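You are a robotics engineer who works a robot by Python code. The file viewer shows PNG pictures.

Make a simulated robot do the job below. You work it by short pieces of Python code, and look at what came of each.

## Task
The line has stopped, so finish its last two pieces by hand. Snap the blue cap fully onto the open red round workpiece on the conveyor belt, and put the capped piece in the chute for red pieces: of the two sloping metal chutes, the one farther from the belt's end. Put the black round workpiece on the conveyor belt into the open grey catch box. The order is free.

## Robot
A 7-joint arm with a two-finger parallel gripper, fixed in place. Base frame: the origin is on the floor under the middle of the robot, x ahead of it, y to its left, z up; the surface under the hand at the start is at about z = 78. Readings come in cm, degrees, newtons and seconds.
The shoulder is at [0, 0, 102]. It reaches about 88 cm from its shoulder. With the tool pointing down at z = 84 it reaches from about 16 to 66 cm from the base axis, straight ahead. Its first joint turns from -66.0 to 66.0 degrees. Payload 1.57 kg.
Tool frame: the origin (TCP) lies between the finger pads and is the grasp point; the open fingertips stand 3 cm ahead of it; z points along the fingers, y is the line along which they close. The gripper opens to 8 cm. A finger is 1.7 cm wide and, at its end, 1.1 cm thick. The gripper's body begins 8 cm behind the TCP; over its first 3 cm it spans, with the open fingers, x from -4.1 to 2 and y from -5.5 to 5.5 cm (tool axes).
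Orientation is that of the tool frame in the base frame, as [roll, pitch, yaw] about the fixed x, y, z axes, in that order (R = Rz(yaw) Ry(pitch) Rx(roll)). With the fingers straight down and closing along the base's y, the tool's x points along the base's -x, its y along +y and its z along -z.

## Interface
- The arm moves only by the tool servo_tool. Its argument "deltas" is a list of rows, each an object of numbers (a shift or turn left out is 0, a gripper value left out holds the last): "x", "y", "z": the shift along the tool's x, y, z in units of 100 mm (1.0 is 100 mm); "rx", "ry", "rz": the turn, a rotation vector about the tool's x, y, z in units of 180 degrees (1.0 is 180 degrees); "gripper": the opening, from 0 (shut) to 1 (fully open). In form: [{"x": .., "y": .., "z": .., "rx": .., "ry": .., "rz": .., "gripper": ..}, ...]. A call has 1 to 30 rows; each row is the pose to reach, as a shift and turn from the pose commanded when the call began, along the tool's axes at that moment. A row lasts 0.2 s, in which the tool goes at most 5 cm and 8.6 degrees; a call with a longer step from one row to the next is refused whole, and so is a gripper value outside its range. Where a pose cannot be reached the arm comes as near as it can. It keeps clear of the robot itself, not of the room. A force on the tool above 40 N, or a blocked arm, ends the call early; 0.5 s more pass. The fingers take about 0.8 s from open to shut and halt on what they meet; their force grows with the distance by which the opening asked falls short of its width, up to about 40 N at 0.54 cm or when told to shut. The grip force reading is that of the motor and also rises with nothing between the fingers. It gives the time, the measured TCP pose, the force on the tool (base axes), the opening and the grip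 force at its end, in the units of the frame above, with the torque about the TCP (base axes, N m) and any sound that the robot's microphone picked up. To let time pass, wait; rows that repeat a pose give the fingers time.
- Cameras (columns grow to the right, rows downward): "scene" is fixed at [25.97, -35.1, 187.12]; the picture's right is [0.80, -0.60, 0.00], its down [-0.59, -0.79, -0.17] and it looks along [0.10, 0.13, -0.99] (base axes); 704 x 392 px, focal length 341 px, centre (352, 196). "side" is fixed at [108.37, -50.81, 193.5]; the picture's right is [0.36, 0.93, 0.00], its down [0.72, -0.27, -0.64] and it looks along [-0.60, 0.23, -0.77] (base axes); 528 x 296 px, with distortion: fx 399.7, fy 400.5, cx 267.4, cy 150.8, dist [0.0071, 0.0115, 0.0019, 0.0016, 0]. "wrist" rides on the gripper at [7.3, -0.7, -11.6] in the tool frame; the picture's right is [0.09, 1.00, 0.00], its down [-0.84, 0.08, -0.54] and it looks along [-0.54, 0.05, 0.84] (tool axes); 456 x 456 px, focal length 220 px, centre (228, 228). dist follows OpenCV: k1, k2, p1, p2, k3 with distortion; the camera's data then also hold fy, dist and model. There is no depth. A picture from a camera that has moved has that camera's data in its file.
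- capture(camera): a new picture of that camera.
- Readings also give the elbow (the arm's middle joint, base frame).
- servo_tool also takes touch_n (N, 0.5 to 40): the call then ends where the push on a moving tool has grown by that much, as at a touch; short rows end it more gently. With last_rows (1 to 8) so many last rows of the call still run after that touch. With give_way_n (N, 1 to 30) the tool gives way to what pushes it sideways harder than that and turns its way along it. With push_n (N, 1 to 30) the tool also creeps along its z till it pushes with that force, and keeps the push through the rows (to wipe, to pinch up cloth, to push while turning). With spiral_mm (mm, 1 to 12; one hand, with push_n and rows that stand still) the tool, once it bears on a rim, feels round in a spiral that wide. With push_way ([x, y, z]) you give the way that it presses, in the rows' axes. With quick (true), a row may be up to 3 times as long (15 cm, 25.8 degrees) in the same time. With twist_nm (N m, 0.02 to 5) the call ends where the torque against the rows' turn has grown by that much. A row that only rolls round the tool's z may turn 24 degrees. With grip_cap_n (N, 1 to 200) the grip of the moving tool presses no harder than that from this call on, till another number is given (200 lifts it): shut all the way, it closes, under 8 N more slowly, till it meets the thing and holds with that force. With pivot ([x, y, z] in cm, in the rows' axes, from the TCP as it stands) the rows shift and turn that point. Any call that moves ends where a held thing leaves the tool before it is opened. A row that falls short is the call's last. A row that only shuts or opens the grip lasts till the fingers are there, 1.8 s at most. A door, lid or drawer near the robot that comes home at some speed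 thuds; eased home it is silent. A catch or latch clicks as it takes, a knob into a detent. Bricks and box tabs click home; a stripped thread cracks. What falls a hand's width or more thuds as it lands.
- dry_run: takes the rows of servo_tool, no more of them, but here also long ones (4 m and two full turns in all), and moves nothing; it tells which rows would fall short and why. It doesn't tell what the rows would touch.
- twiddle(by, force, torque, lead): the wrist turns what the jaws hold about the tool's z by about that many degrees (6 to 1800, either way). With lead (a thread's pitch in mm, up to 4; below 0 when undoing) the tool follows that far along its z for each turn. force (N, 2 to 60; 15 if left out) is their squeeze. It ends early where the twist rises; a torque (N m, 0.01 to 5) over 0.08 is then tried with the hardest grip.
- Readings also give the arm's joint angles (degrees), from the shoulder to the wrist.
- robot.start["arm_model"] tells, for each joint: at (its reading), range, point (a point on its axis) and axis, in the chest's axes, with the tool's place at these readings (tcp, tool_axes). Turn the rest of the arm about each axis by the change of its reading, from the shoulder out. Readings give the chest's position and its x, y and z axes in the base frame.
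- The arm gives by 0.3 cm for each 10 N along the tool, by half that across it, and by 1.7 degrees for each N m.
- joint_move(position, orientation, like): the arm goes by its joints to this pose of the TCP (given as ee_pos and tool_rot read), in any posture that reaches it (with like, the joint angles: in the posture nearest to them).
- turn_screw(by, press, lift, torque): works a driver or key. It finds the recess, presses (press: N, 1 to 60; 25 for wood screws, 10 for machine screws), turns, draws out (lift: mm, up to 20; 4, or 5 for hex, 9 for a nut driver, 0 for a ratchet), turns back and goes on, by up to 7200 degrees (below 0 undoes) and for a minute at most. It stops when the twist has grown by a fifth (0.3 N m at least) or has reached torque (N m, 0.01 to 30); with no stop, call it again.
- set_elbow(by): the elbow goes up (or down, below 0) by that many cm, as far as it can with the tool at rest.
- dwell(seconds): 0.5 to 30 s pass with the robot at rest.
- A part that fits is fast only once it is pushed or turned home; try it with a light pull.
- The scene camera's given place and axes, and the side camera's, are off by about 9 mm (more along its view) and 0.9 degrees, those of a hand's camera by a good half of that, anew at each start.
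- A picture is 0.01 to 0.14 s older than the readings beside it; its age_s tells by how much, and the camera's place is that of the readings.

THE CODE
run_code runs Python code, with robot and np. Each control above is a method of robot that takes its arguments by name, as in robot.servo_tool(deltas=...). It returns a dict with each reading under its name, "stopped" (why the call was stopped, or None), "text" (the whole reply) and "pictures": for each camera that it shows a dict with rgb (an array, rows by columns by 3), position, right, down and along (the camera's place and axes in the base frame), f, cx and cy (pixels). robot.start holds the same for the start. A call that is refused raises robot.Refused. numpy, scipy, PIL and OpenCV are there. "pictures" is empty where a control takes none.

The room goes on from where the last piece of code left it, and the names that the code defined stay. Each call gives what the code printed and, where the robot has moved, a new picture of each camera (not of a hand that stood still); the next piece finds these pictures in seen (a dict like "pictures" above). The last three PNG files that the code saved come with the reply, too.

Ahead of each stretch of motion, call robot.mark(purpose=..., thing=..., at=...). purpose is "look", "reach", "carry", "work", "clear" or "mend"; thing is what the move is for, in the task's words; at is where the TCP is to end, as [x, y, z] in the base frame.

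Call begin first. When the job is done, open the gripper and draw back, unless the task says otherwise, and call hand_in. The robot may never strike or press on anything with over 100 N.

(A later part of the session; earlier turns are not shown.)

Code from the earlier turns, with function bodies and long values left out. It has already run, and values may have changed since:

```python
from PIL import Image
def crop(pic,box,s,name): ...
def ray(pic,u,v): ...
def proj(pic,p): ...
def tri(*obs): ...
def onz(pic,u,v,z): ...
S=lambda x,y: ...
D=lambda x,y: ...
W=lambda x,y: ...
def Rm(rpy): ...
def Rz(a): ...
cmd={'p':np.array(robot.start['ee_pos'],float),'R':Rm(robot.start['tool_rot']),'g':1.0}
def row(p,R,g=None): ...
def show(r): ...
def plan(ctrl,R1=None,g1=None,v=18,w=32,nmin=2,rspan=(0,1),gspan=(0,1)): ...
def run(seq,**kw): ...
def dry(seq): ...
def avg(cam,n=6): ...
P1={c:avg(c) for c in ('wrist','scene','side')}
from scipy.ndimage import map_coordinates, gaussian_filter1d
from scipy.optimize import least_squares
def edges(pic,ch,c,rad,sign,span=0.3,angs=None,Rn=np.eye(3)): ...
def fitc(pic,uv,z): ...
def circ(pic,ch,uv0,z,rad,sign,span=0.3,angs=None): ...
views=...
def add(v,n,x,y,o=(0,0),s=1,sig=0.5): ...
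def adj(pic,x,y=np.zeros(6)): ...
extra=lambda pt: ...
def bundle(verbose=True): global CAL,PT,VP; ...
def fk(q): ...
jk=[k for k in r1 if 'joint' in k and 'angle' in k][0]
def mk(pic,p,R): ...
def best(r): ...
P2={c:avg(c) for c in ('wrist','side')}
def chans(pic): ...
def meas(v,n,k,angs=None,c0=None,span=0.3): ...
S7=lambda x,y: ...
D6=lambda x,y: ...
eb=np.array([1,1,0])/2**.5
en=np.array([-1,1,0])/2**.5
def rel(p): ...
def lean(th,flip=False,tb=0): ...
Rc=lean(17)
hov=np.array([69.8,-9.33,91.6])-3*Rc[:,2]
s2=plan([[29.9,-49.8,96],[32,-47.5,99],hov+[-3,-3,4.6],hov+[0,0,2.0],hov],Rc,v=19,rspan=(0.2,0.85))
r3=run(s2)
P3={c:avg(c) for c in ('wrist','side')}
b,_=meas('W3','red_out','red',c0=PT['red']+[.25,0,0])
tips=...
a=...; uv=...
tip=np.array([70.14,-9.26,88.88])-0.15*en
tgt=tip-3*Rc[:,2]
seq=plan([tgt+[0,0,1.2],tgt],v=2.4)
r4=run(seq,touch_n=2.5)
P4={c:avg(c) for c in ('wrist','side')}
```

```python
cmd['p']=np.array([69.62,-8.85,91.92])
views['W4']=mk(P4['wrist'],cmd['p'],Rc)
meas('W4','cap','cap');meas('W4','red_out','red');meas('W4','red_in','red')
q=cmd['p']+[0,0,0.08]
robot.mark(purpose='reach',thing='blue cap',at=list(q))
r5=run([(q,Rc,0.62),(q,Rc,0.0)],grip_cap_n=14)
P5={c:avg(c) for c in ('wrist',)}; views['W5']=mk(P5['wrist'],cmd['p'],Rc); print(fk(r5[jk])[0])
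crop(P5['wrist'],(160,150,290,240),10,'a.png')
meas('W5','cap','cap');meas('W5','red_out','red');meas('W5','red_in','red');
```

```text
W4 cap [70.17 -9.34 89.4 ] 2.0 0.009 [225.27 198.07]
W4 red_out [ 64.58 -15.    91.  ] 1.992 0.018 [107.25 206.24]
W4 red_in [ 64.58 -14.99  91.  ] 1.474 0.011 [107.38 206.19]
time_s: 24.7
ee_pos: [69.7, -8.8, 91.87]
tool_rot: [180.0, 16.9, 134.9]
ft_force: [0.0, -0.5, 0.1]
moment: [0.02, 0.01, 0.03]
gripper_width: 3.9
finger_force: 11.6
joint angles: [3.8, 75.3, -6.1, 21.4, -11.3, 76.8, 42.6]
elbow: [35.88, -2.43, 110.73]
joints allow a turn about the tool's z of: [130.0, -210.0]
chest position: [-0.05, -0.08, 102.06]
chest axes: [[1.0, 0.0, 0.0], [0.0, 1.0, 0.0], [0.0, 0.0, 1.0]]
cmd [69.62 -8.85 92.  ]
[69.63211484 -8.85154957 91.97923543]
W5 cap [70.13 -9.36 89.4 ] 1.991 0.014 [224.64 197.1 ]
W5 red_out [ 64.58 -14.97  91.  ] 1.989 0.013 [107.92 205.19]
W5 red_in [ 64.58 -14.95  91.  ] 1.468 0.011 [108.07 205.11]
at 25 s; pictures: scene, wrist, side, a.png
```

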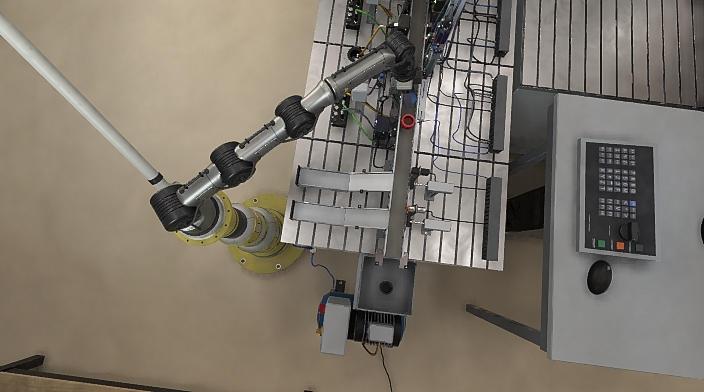

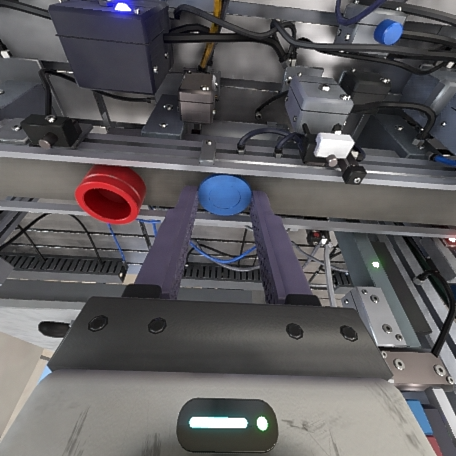

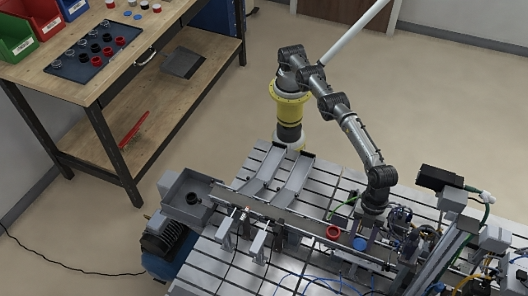

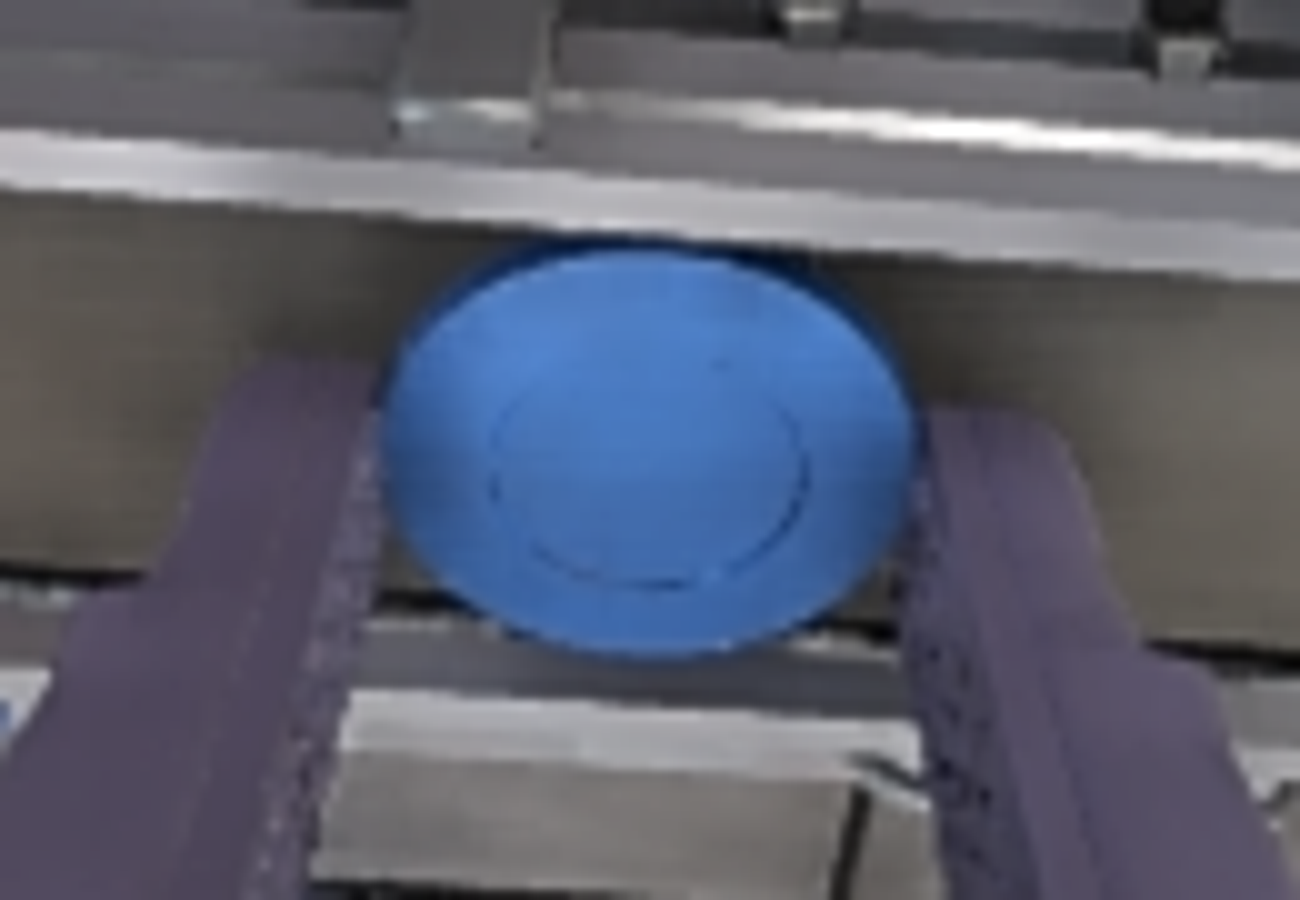

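```python
g0=cmd['p'].copy(); dxy=np.array([-5.55,-5.60,0])
tgt=g0+dxy+[0,0,3.1]
seq=plan([g0+[0,0,3.0],g0+dxy*0.2+[0,0,4.1],g0+dxy+[0,0,4.1],tgt],v=7); dry(seq)
robot.mark(purpose='carry',thing='blue cap',at=list(tgt))
r6=run(seq)
P6={c:avg(c) for c in ('wrist','side')}; views['W6']=mk(P6['wrist'],cmd['p'],Rc); print(fk(r6[jk])[0])
crop(P6['wrist'],(170,145,280,230),12,'a.png')
crop(P6['side'],(300,200,380,255),12,'b.png')
meas('W6','cap','cap',c0=np.array([64.58,-14.96,92.5]));
```

```text
12 every row is in reach
time_s: 27.3
ee_pos: [64.24, -14.61, 95.24]
tool_rot: [180.0, 16.9, 134.9]
ft_force: [0.5, -0.3, -0.9]
moment: [0.01, -0.04, -0.01]
gripper_width: 3.9
finger_force: 11.9
joint angles: [9.4, 53.3, 1.9, 50.0, -11.1, 61.3, 39.8]
elbow: [30.99, -5.17, 121.33]
joints allow a turn about the tool's z of: [130.0, -210.0]
chest position: [-0.05, -0.08, 102.06]
chest axes: [[1.0, 0.0, 0.0], [0.0, 1.0, 0.0], [0.0, 0.0, 1.0]]
cmd [ 64.07 -14.45  95.1 ]
[ 64.16741472 -14.4067768   95.24432062]
W6 cap [ 64.5  -14.87  92.5 ] 2.102 0.054 [224.95 195.91]
at 27 s; pictures: scene, wrist, side, a.png, b.png
```

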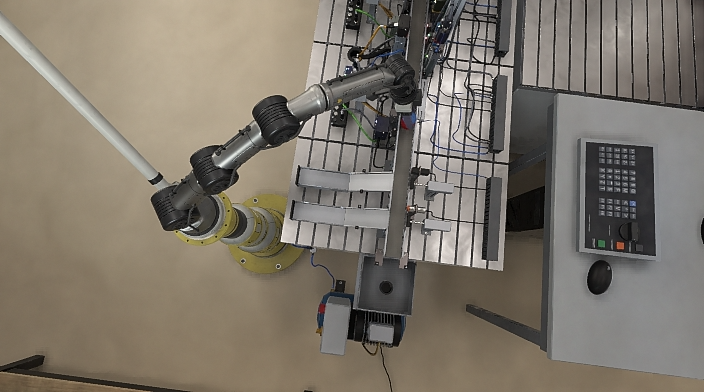

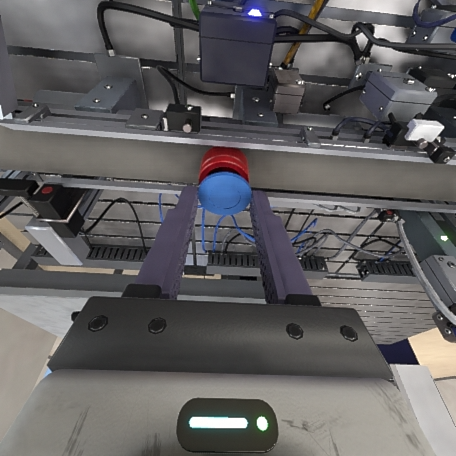

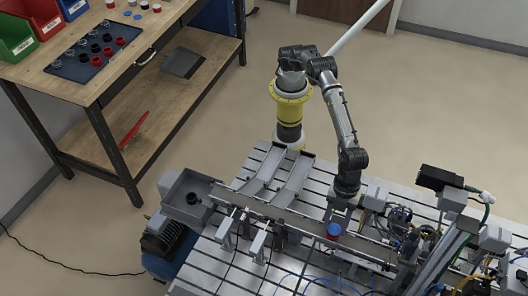

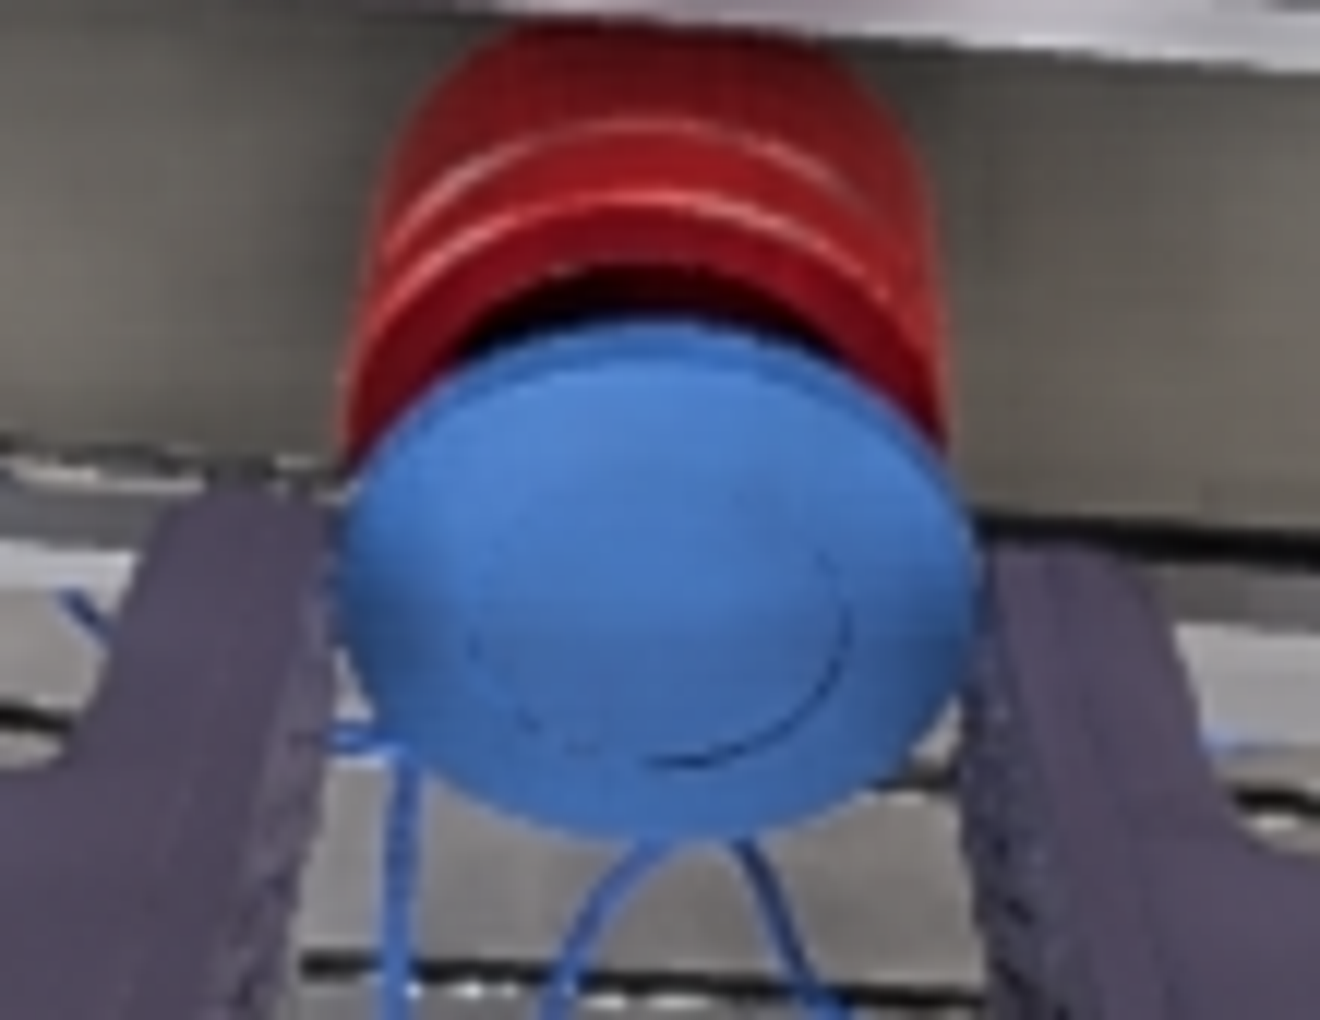

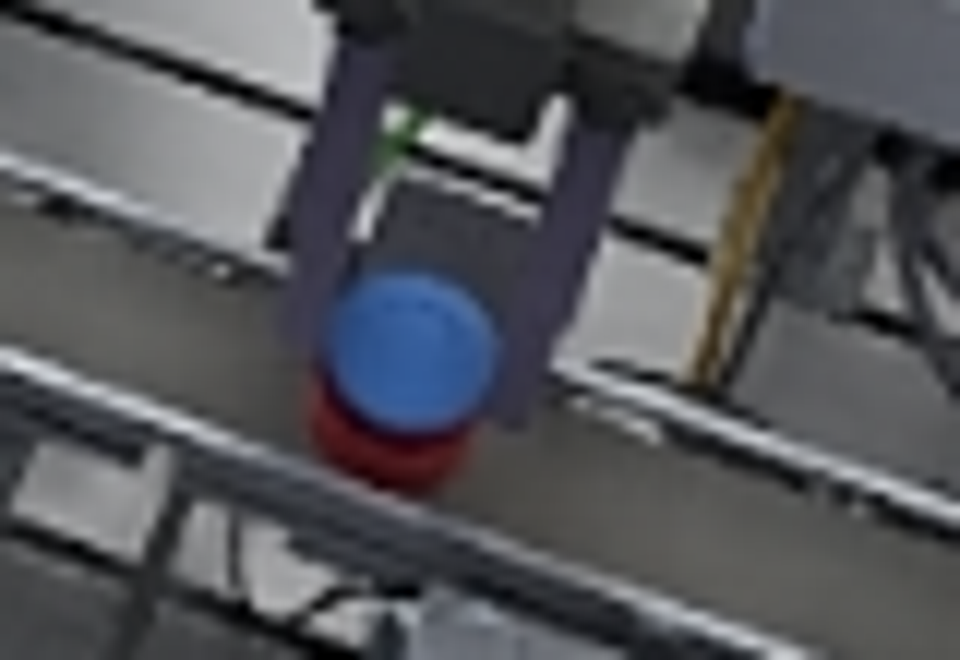

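```python
from PIL import ImageDraw
def overlay(pic,box,s,circles,name):
    im=Image.fromarray(pic['rgb']).crop(box); im=im.resize((im.width*s,im.height*s),Image.BICUBIC); d=ImageDraw.Draw(im)
    for c,rad,col in circles:
        a=np.radians(np.arange(0,360,6)); uv=(proj(pic,np.array(c)+rad*np.c_[np.cos(a),np.sin(a),0*a])-box[:2])*s
        for u,v in uv: d.ellipse([u-1.5,v-1.5,u+1.5,v+1.5],fill=col)
    im.save(name)
pw=adj(views['W6'][0],CAL['wrist'])
rc=np.array([64.58,-14.96,91.0])
overlay(pw,(170,145,280,230),12,[(rc,1.99,'yellow'),(rc,1.47,'yellow'),(rc+[0,0,1.5],1.99,'lime'),(rc+[0,0,1.2],1.99,'white')],'a.png')
p5=adj(views['W5'][0],CAL['wrist'])
overlay(p5,(70,155,270,235),7,[(rc,1.99,'yellow'),(rc,1.47,'yellow'),(rc-[0,0,2.2],1.99,'white'),([70.13,-9.36,89.4],1.99,'lime')],'b.png')
e=edges(pw,pw['rgb'].astype(float)@[.3,.6,.1],rc,1.47,1,0.25,np.arange(90,181,3)); q=np.array([onz(pw,u,v,91.0)[:2] for u,v in e])
print(least_squares(lambda x:np.linalg.norm(q-x,axis=1)-1.47,rc[:2],loss='cauchy',f_scale=.03).x)
```

```text
[ 64.43946574 -14.94476916]
at 27 s; pictures: a.png, b.png
```

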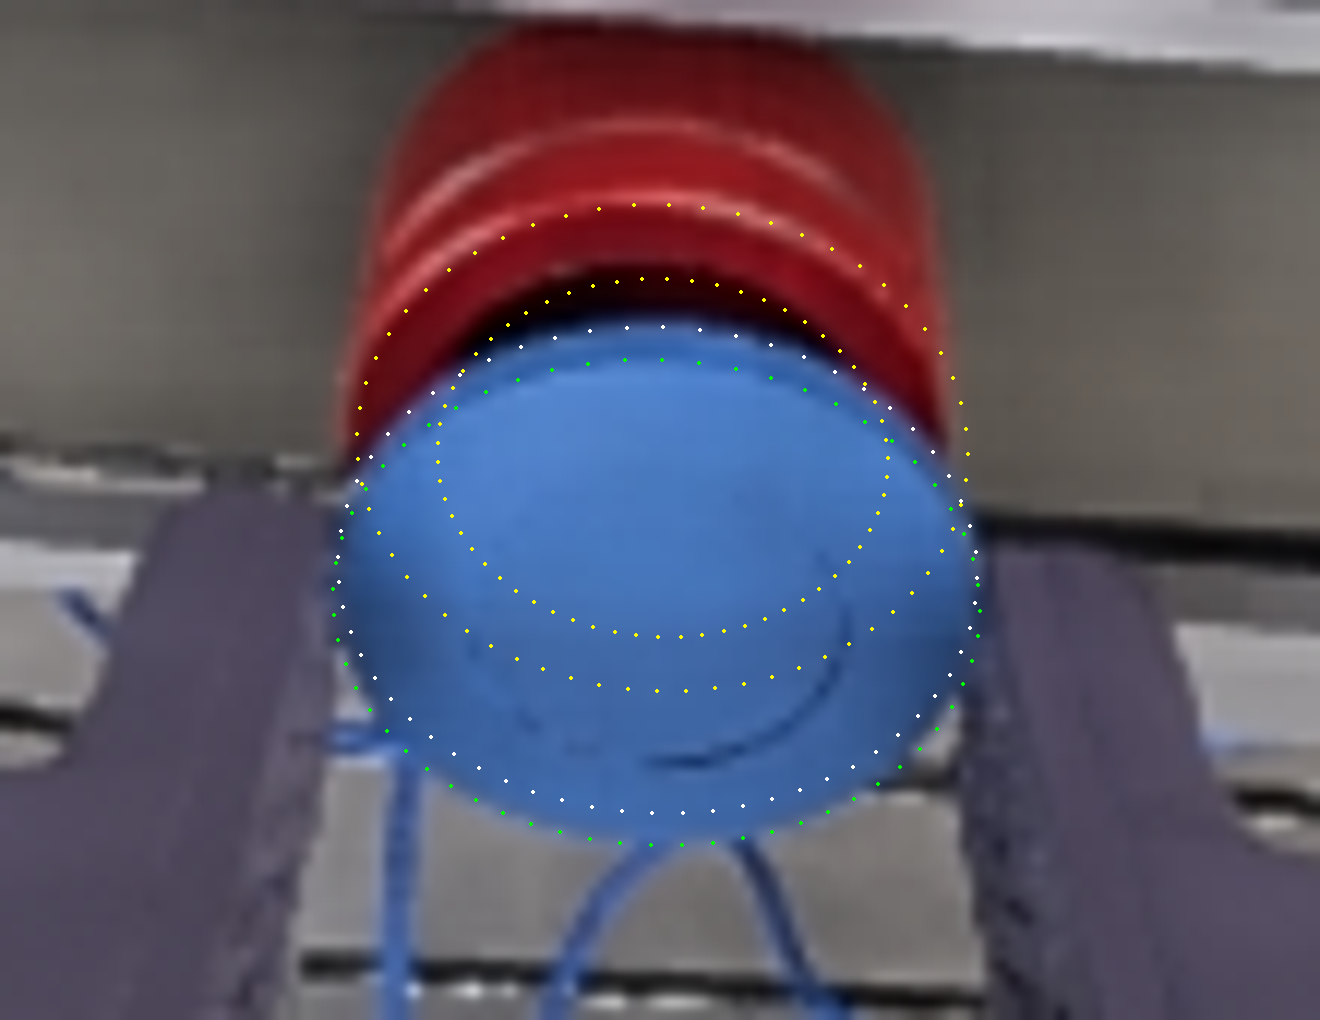

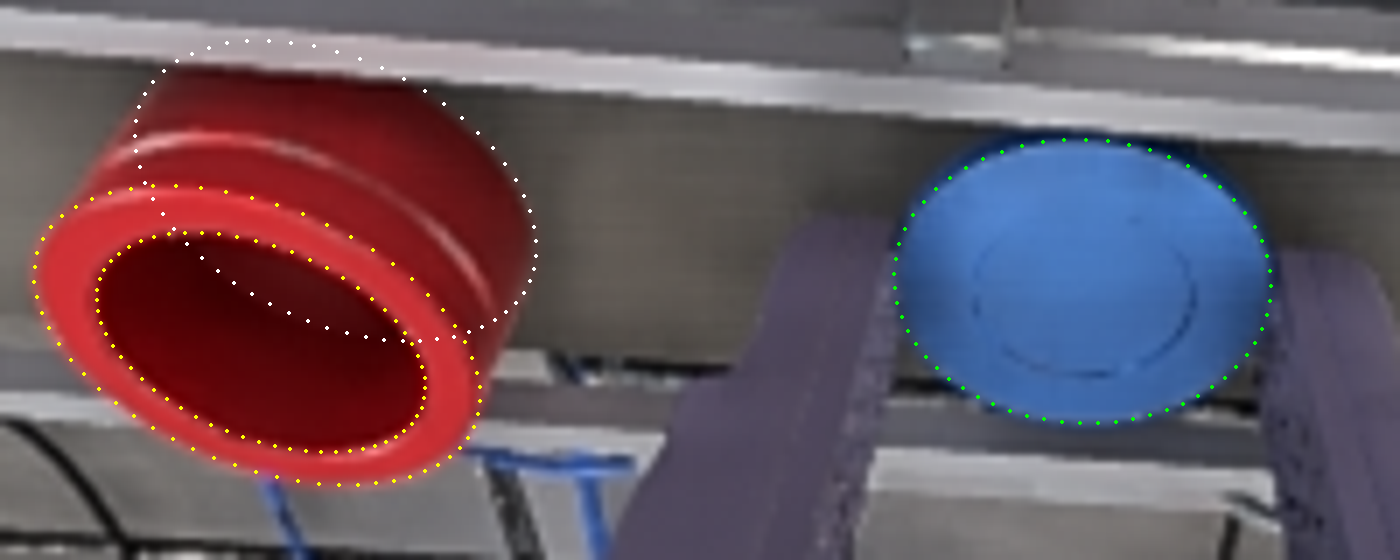

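```python
b=cmd['p']-0.09*eb+0.03*en
seq=[(np.r_[b[:2],z],Rc,None) for z in (94.9,94.65,94.45,94.3,94.2,94.1,94.0,93.9,93.8,93.7,93.6,93.5,93.4)]
robot.mark(purpose='carry',thing='blue cap',at=[b[0],b[1],93.9])
r7=run(seq,touch_n=4); print(fk(r7[jk])[0])
cmd['p'][:2]=b[:2]
P7={c:avg(c) for c in ('wrist','side')}; views['W7']=mk(P7['wrist'],cmd['p'],Rc)
crop(P7['wrist'],(170,145,280,230),12,'a.png')
crop(P7['side'],(300,200,380,255),12,'b.png')
```

```text
time_s: 29.9
ee_pos: [63.93, -14.41, 94.24]
tool_rot: [180.0, 16.8, 134.9]
ft_force: [-0.2, 1.0, 0.8]
moment: [-0.01, 0.02, 0.02]
gripper_width: 3.9
finger_force: 12.6
joint angles: [9.5, 53.2, 2.8, 51.1, -11.3, 59.6, 40.2]
elbow: [31.36, -5.13, 121.14]
joints allow a turn about the tool's z of: [130.0, -210.0]
chest position: [-0.05, -0.08, 102.06]
chest axes: [[1.0, 0.0, 0.0], [0.0, 1.0, 0.0], [0.0, 0.0, 1.0]]
stopped in row 11: the force on the tool changed by as much as was asked; the commanded pose now lies on the row's line, as far along as the tool got
cmd [ 63.93 -14.41  94.24]
[ 63.99891783 -14.49781652  94.06844756]
at 30 s; pictures: scene, wrist, side, a.png, b.png
```

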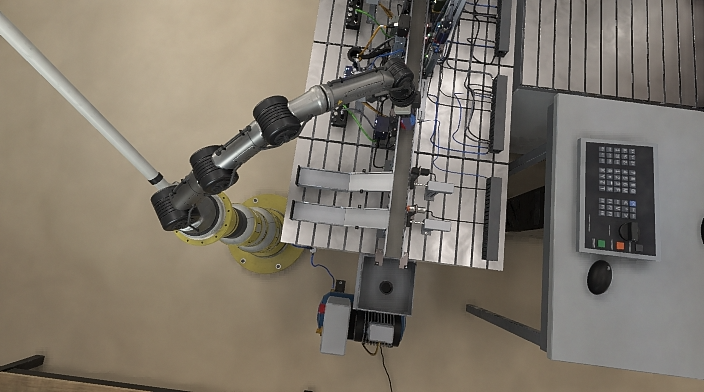

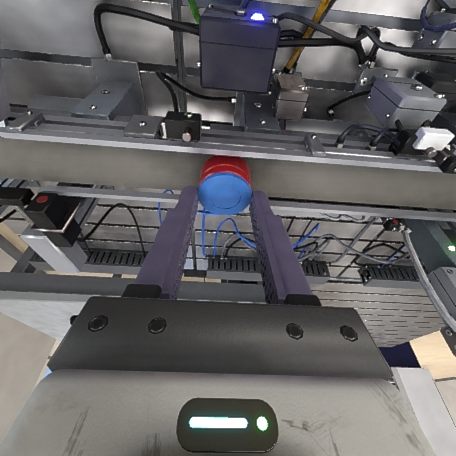

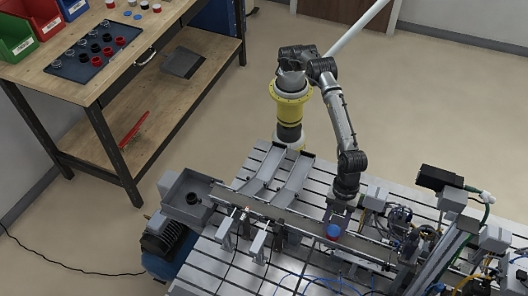

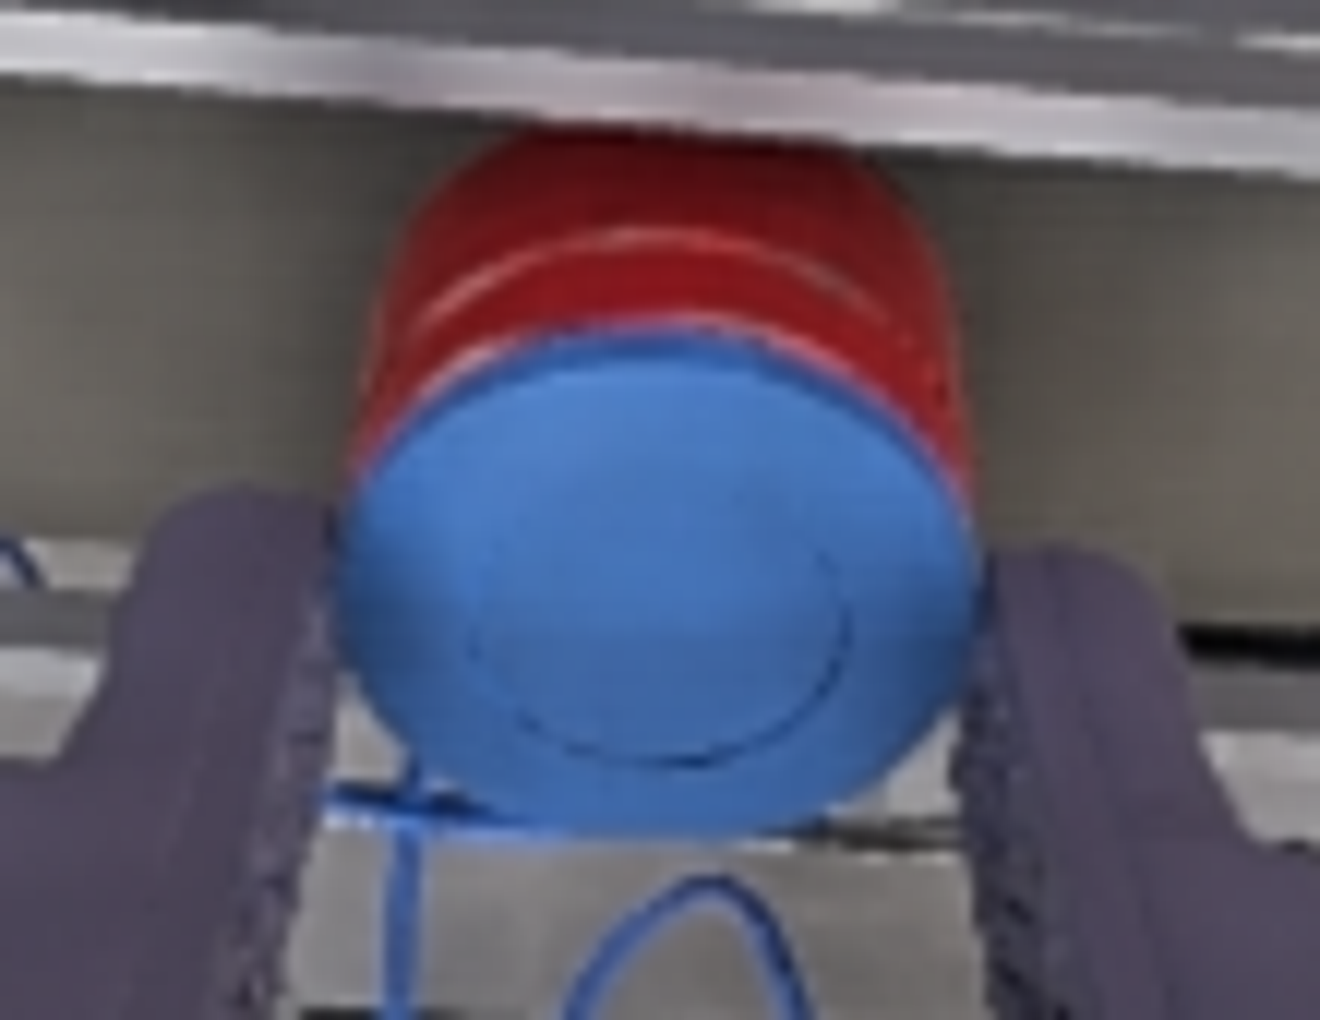

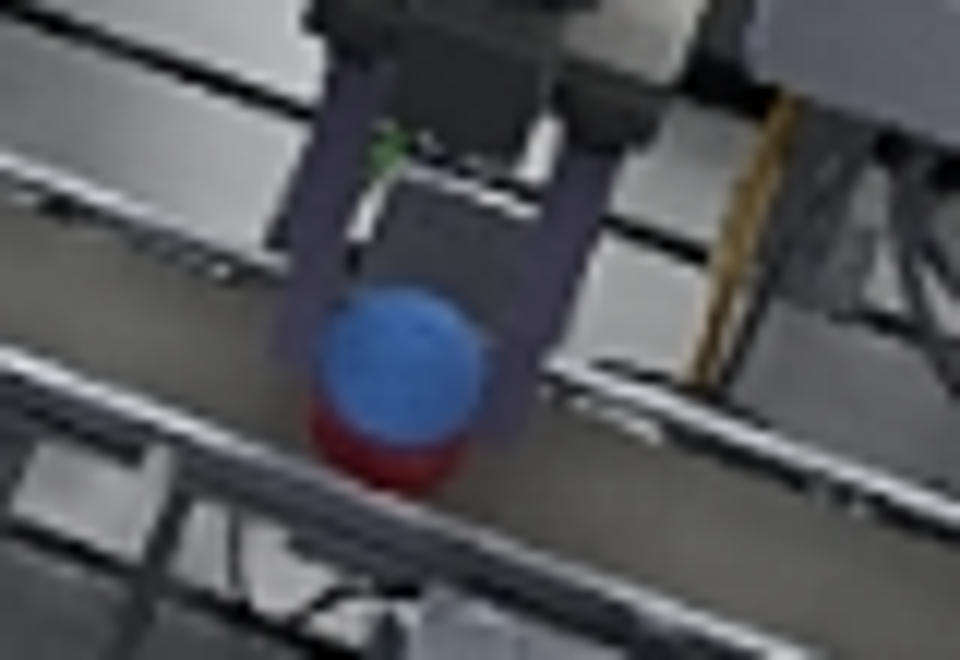

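```python
cmd['p'][2]=94.05
b=cmd['p'].copy()
robot.mark(purpose='work',thing='blue cap',at=[b[0],b[1],93.85])
r8=run([(b-[0,0,0.1*i],Rc,None) for i in range(1,9)],touch_n=27,grip_cap_n=25); print(fk(r8[jk])[0])
P8={c:avg(c) for c in ('wrist','side')}
crop(P8['wrist'],(170,145,280,230),12,'a.png')
crop(P8['side'],(300,200,380,255),12,'b.png')
```

```text
time_s: 31.7
ee_pos: [63.96, -14.41, 94.2]
tool_rot: [-179.9, 17.2, 134.8]
ft_force: [-4.5, 1.3, 11.4]
moment: [-0.04, 0.16, -0.04]
gripper_width: 3.89
finger_force: 22.7
joint angles: [9.4, 53.1, 2.9, 51.2, -11.5, 59.2, 40.4]
elbow: [31.13, -5.38, 121.24]
joints allow a turn about the tool's z of: [130.0, -210.0]
chest position: [-0.07, -0.07, 102.06]
chest axes: [[1.0, 0.0, 0.0003], [0.0, 1.0, -0.0001], [-0.0003, 0.0001, 1.0]]
cmd [ 63.99 -14.49  93.25]
[ 64.10192425 -14.44921385  94.08210019]
at 32 s; pictures: scene, wrist, side, a.png, b.png
```

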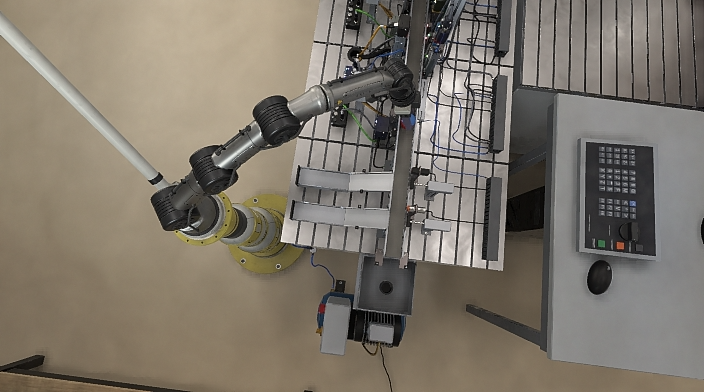

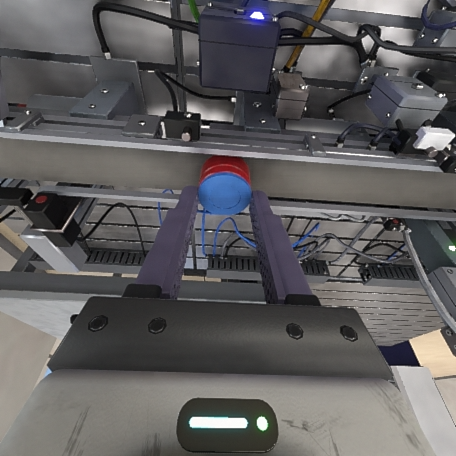

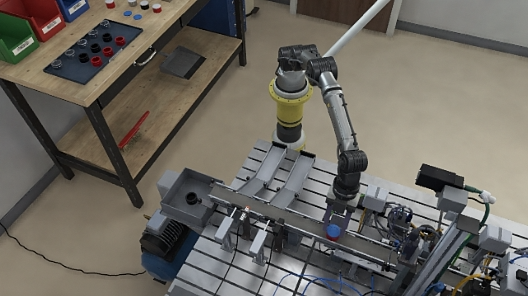

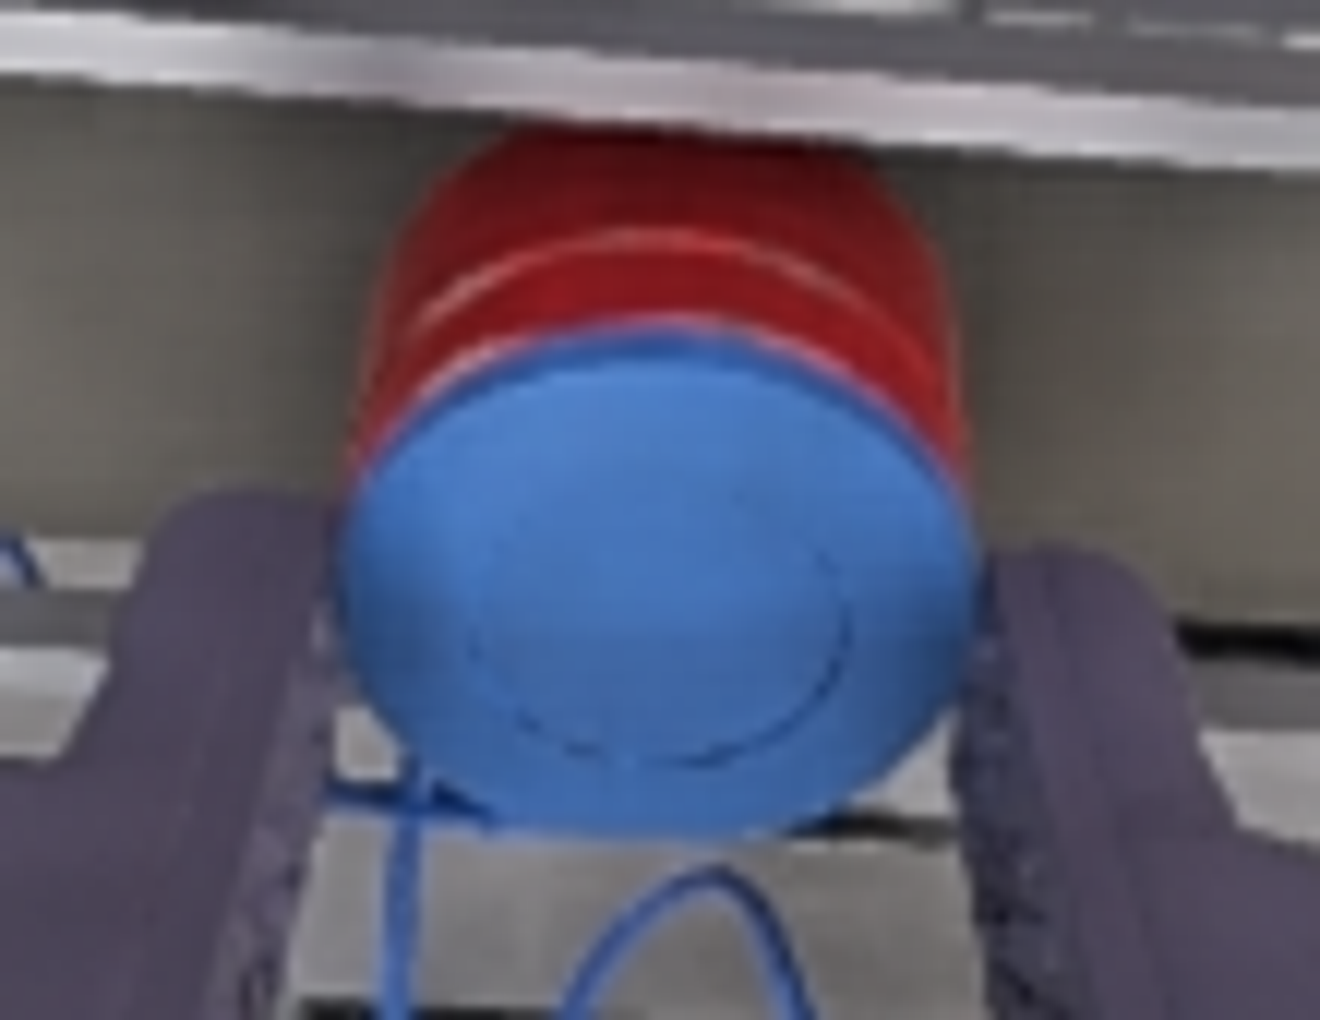

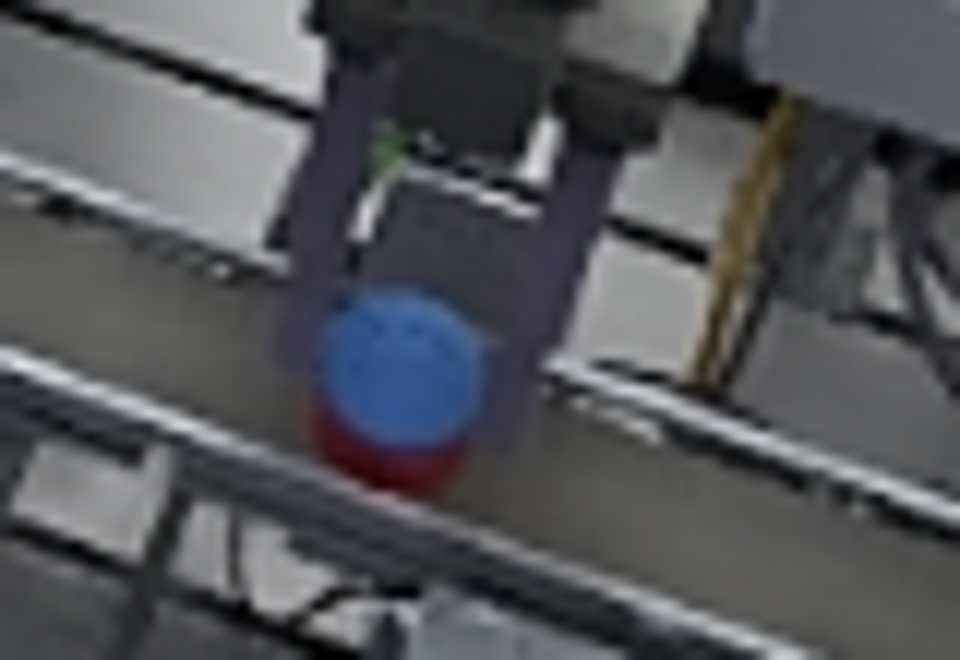

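```python
def side(pic): o=dict(VP['D']); o['rgb']=pic['rgb']; return o
def centroid(pic,c,ch,thr,rad=12):
    u,v=proj(pic,c); yy,xx=np.mgrid[:ch.shape[0],:ch.shape[1]]; m=np.clip((ch-thr[0])/(thr[1]-thr[0]),0,1)*((xx-u)**2+(yy-v)**2<rad**2)
    return np.array([(m*(xx+.5)).sum(),(m*(yy+.5)).sum()])/m.sum()
for nm,pp,c0 in (('cap on belt',P3,[70.1,-9.3,89.4]),('hover',P6,[64.5,-15,92.6]),('set',P7,[64.5,-15,91.55]),('press',P8,[64.5,-15,91.55])):
    s=side(pp['side']); im=s['rgb'].astype(float); ch=im@[-.3,.6,.7]
    c,rr,res,e=circ(s,ch,proj(s,c0),c0[2],2,-1,0.8); print(nm,c.round(2),round(rr,2),round(res,3))
for pp in (P1,P3,P4):
    s=side(pp['side']); im=s['rgb'].astype(float); c,rr,res,e=circ(s,im@[.3,.6,.1],proj(s,PT['red']),91,1.5,1,0.6); print('red',c.round(2),round(rr,2),round(res,3))
pw=adj(mk(P8['wrist'],[63.99,-14.49,94.1],Rc)[0],CAL['wrist']); cc=np.array([63.99,-14.49,94.1])+np.array([70.13,-9.36,89.4])-g0; print(cc)
overlay(pw,(170,145,280,230),12,[(cc,1.99,'lime'),(cc-[0,0,.3],1.99,'white'),(cc-[0,0,.5],1.99,'yellow'),(cc-[0,0,2.7],1.99,'cyan')],'a.png')
s=side(P8['side']); overlay(s,(315,215,355,250),25,[(PT['red'],1.99,'yellow'),(PT['red']+[0,0,.55],1.99,'lime'),(PT['red']-[0,0,2.2],1.99,'cyan')],'b.png')
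```

```text
cap on belt [69.93 -9.16 89.4 ] 1.96 0.035
hover [ 64.59 -14.89  92.6 ] 2.03 0.057
set [ 64.42 -14.85  91.55] 2.01 0.08
press [ 64.41 -14.96  91.55] 1.98 0.06
red [ 64.34 -14.89  91.  ] 1.48 0.029
red [ 64.34 -14.88  91.  ] 1.49 0.032
red [ 64.34 -14.89  91.  ] 1.48 0.028
[ 64.5 -15.   91.5]
at 32 s; pictures: a.png, b.png
```

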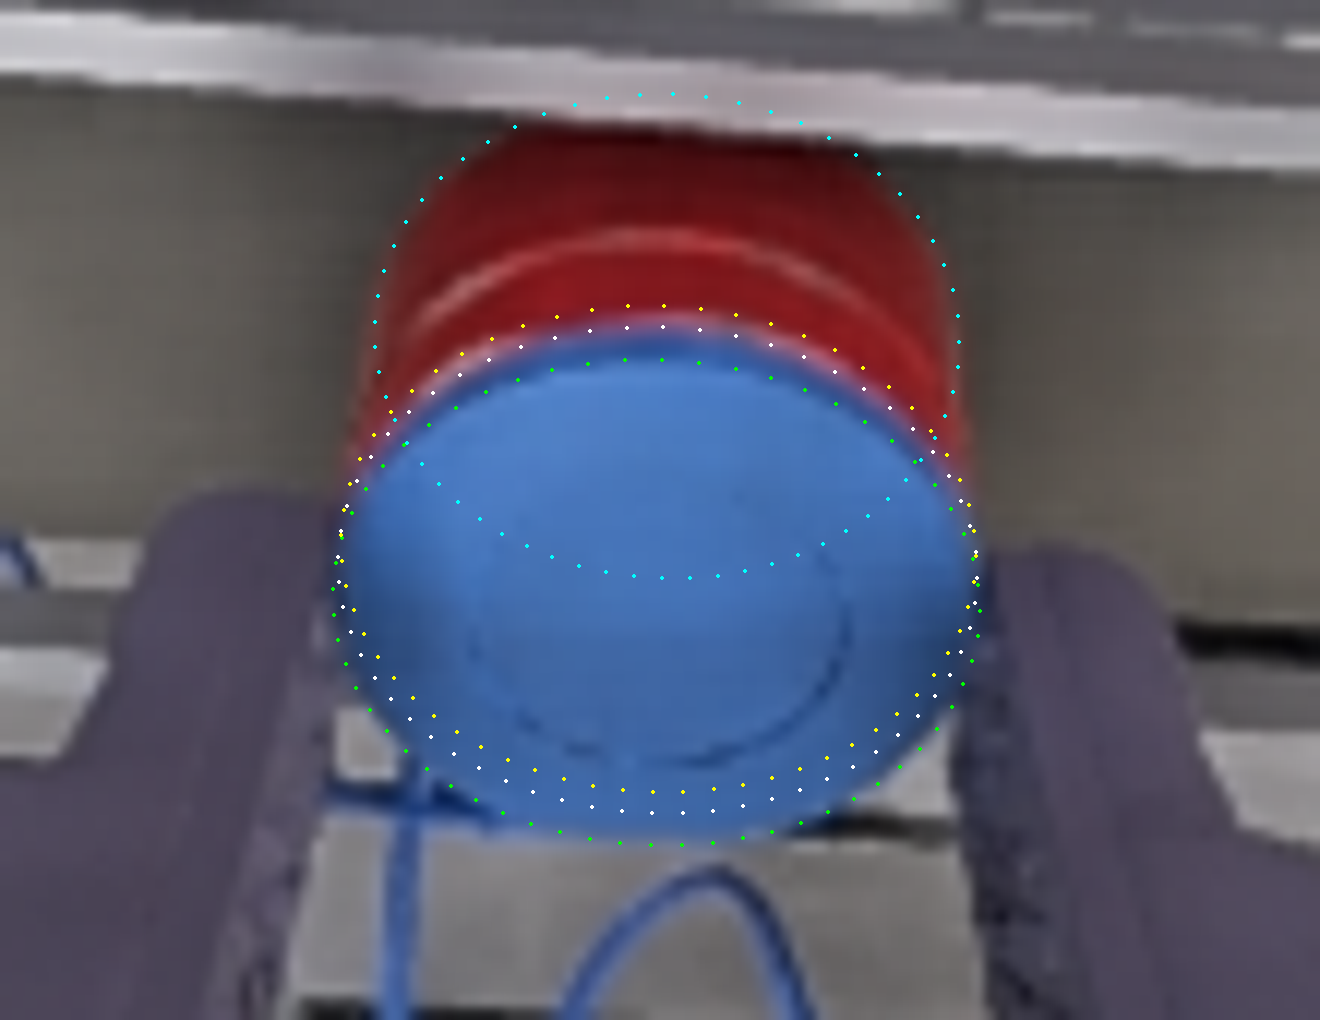

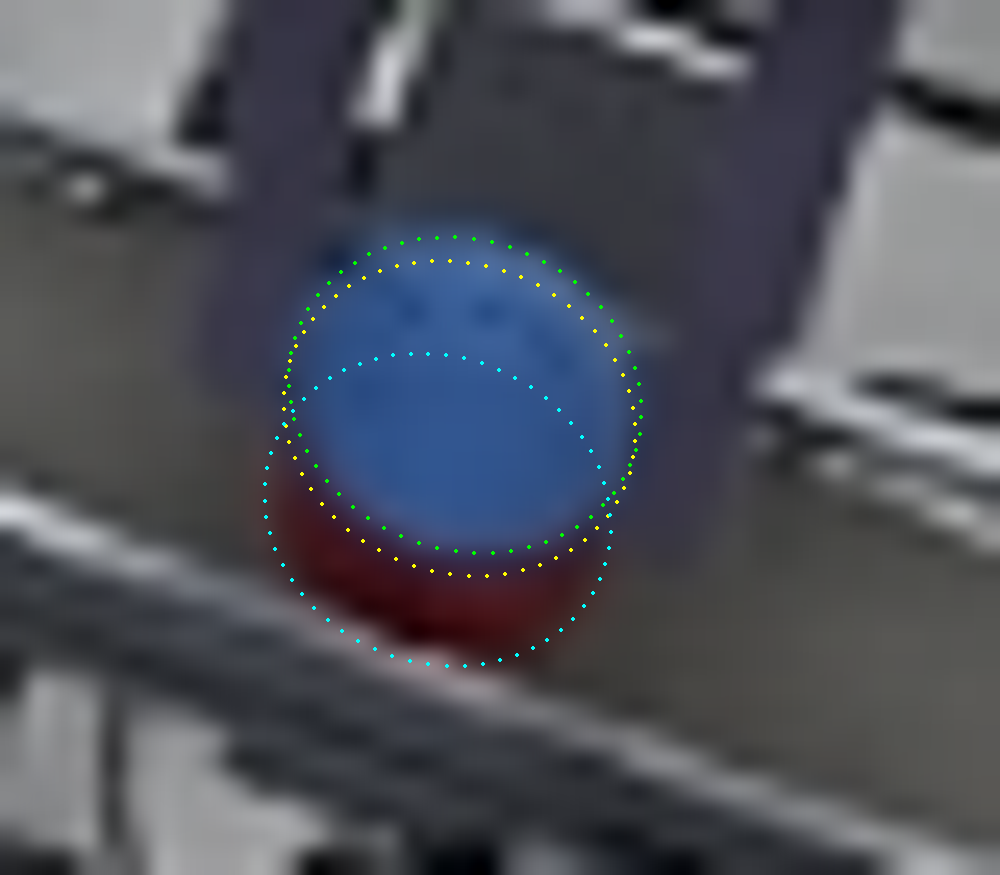

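```python
b=cmd['p'].copy()
robot.mark(purpose='work',thing='blue cap',at=[63.99,-14.49,93.85])
r9=run([(b+np.array([-0.03,0.008,-0.12])*i,Rc,None) for i in range(1,10)],touch_n=20,grip_cap_n=38); print(fk(r9[jk])[0])
P9={c:avg(c) for c in ('wrist','side')}
crop(P9['wrist'],(170,145,280,230),12,'a.png')
crop(P9['side'],(300,200,380,255),12,'b.png')
```

```text
time_s: 33.7
ee_pos: [64.05, -14.51, 93.99]
tool_rot: [179.6, 18.4, 134.8]
ft_force: [-2.5, 0.8, 22.4]
moment: [-0.14, 0.09, -0.02]
gripper_width: 3.81
finger_force: 39.0
joint angles: [9.3, 51.8, 3.8, 53.0, -12.4, 56.8, 41.3]
elbow: [30.88, -4.84, 121.77]
joints allow a turn about the tool's z of: [130.0, -210.0]
chest position: [-0.09, -0.07, 102.06]
chest axes: [[1.0, 0.0, 0.0004], [0.0, 1.0, -0.0001], [-0.0004, 0.0001, 1.0]]
cmd [ 63.72 -14.42  92.17]
[ 64.03366488 -14.51085679  93.97432235]
at 34 s; pictures: scene, wrist, side, a.png, b.png
```

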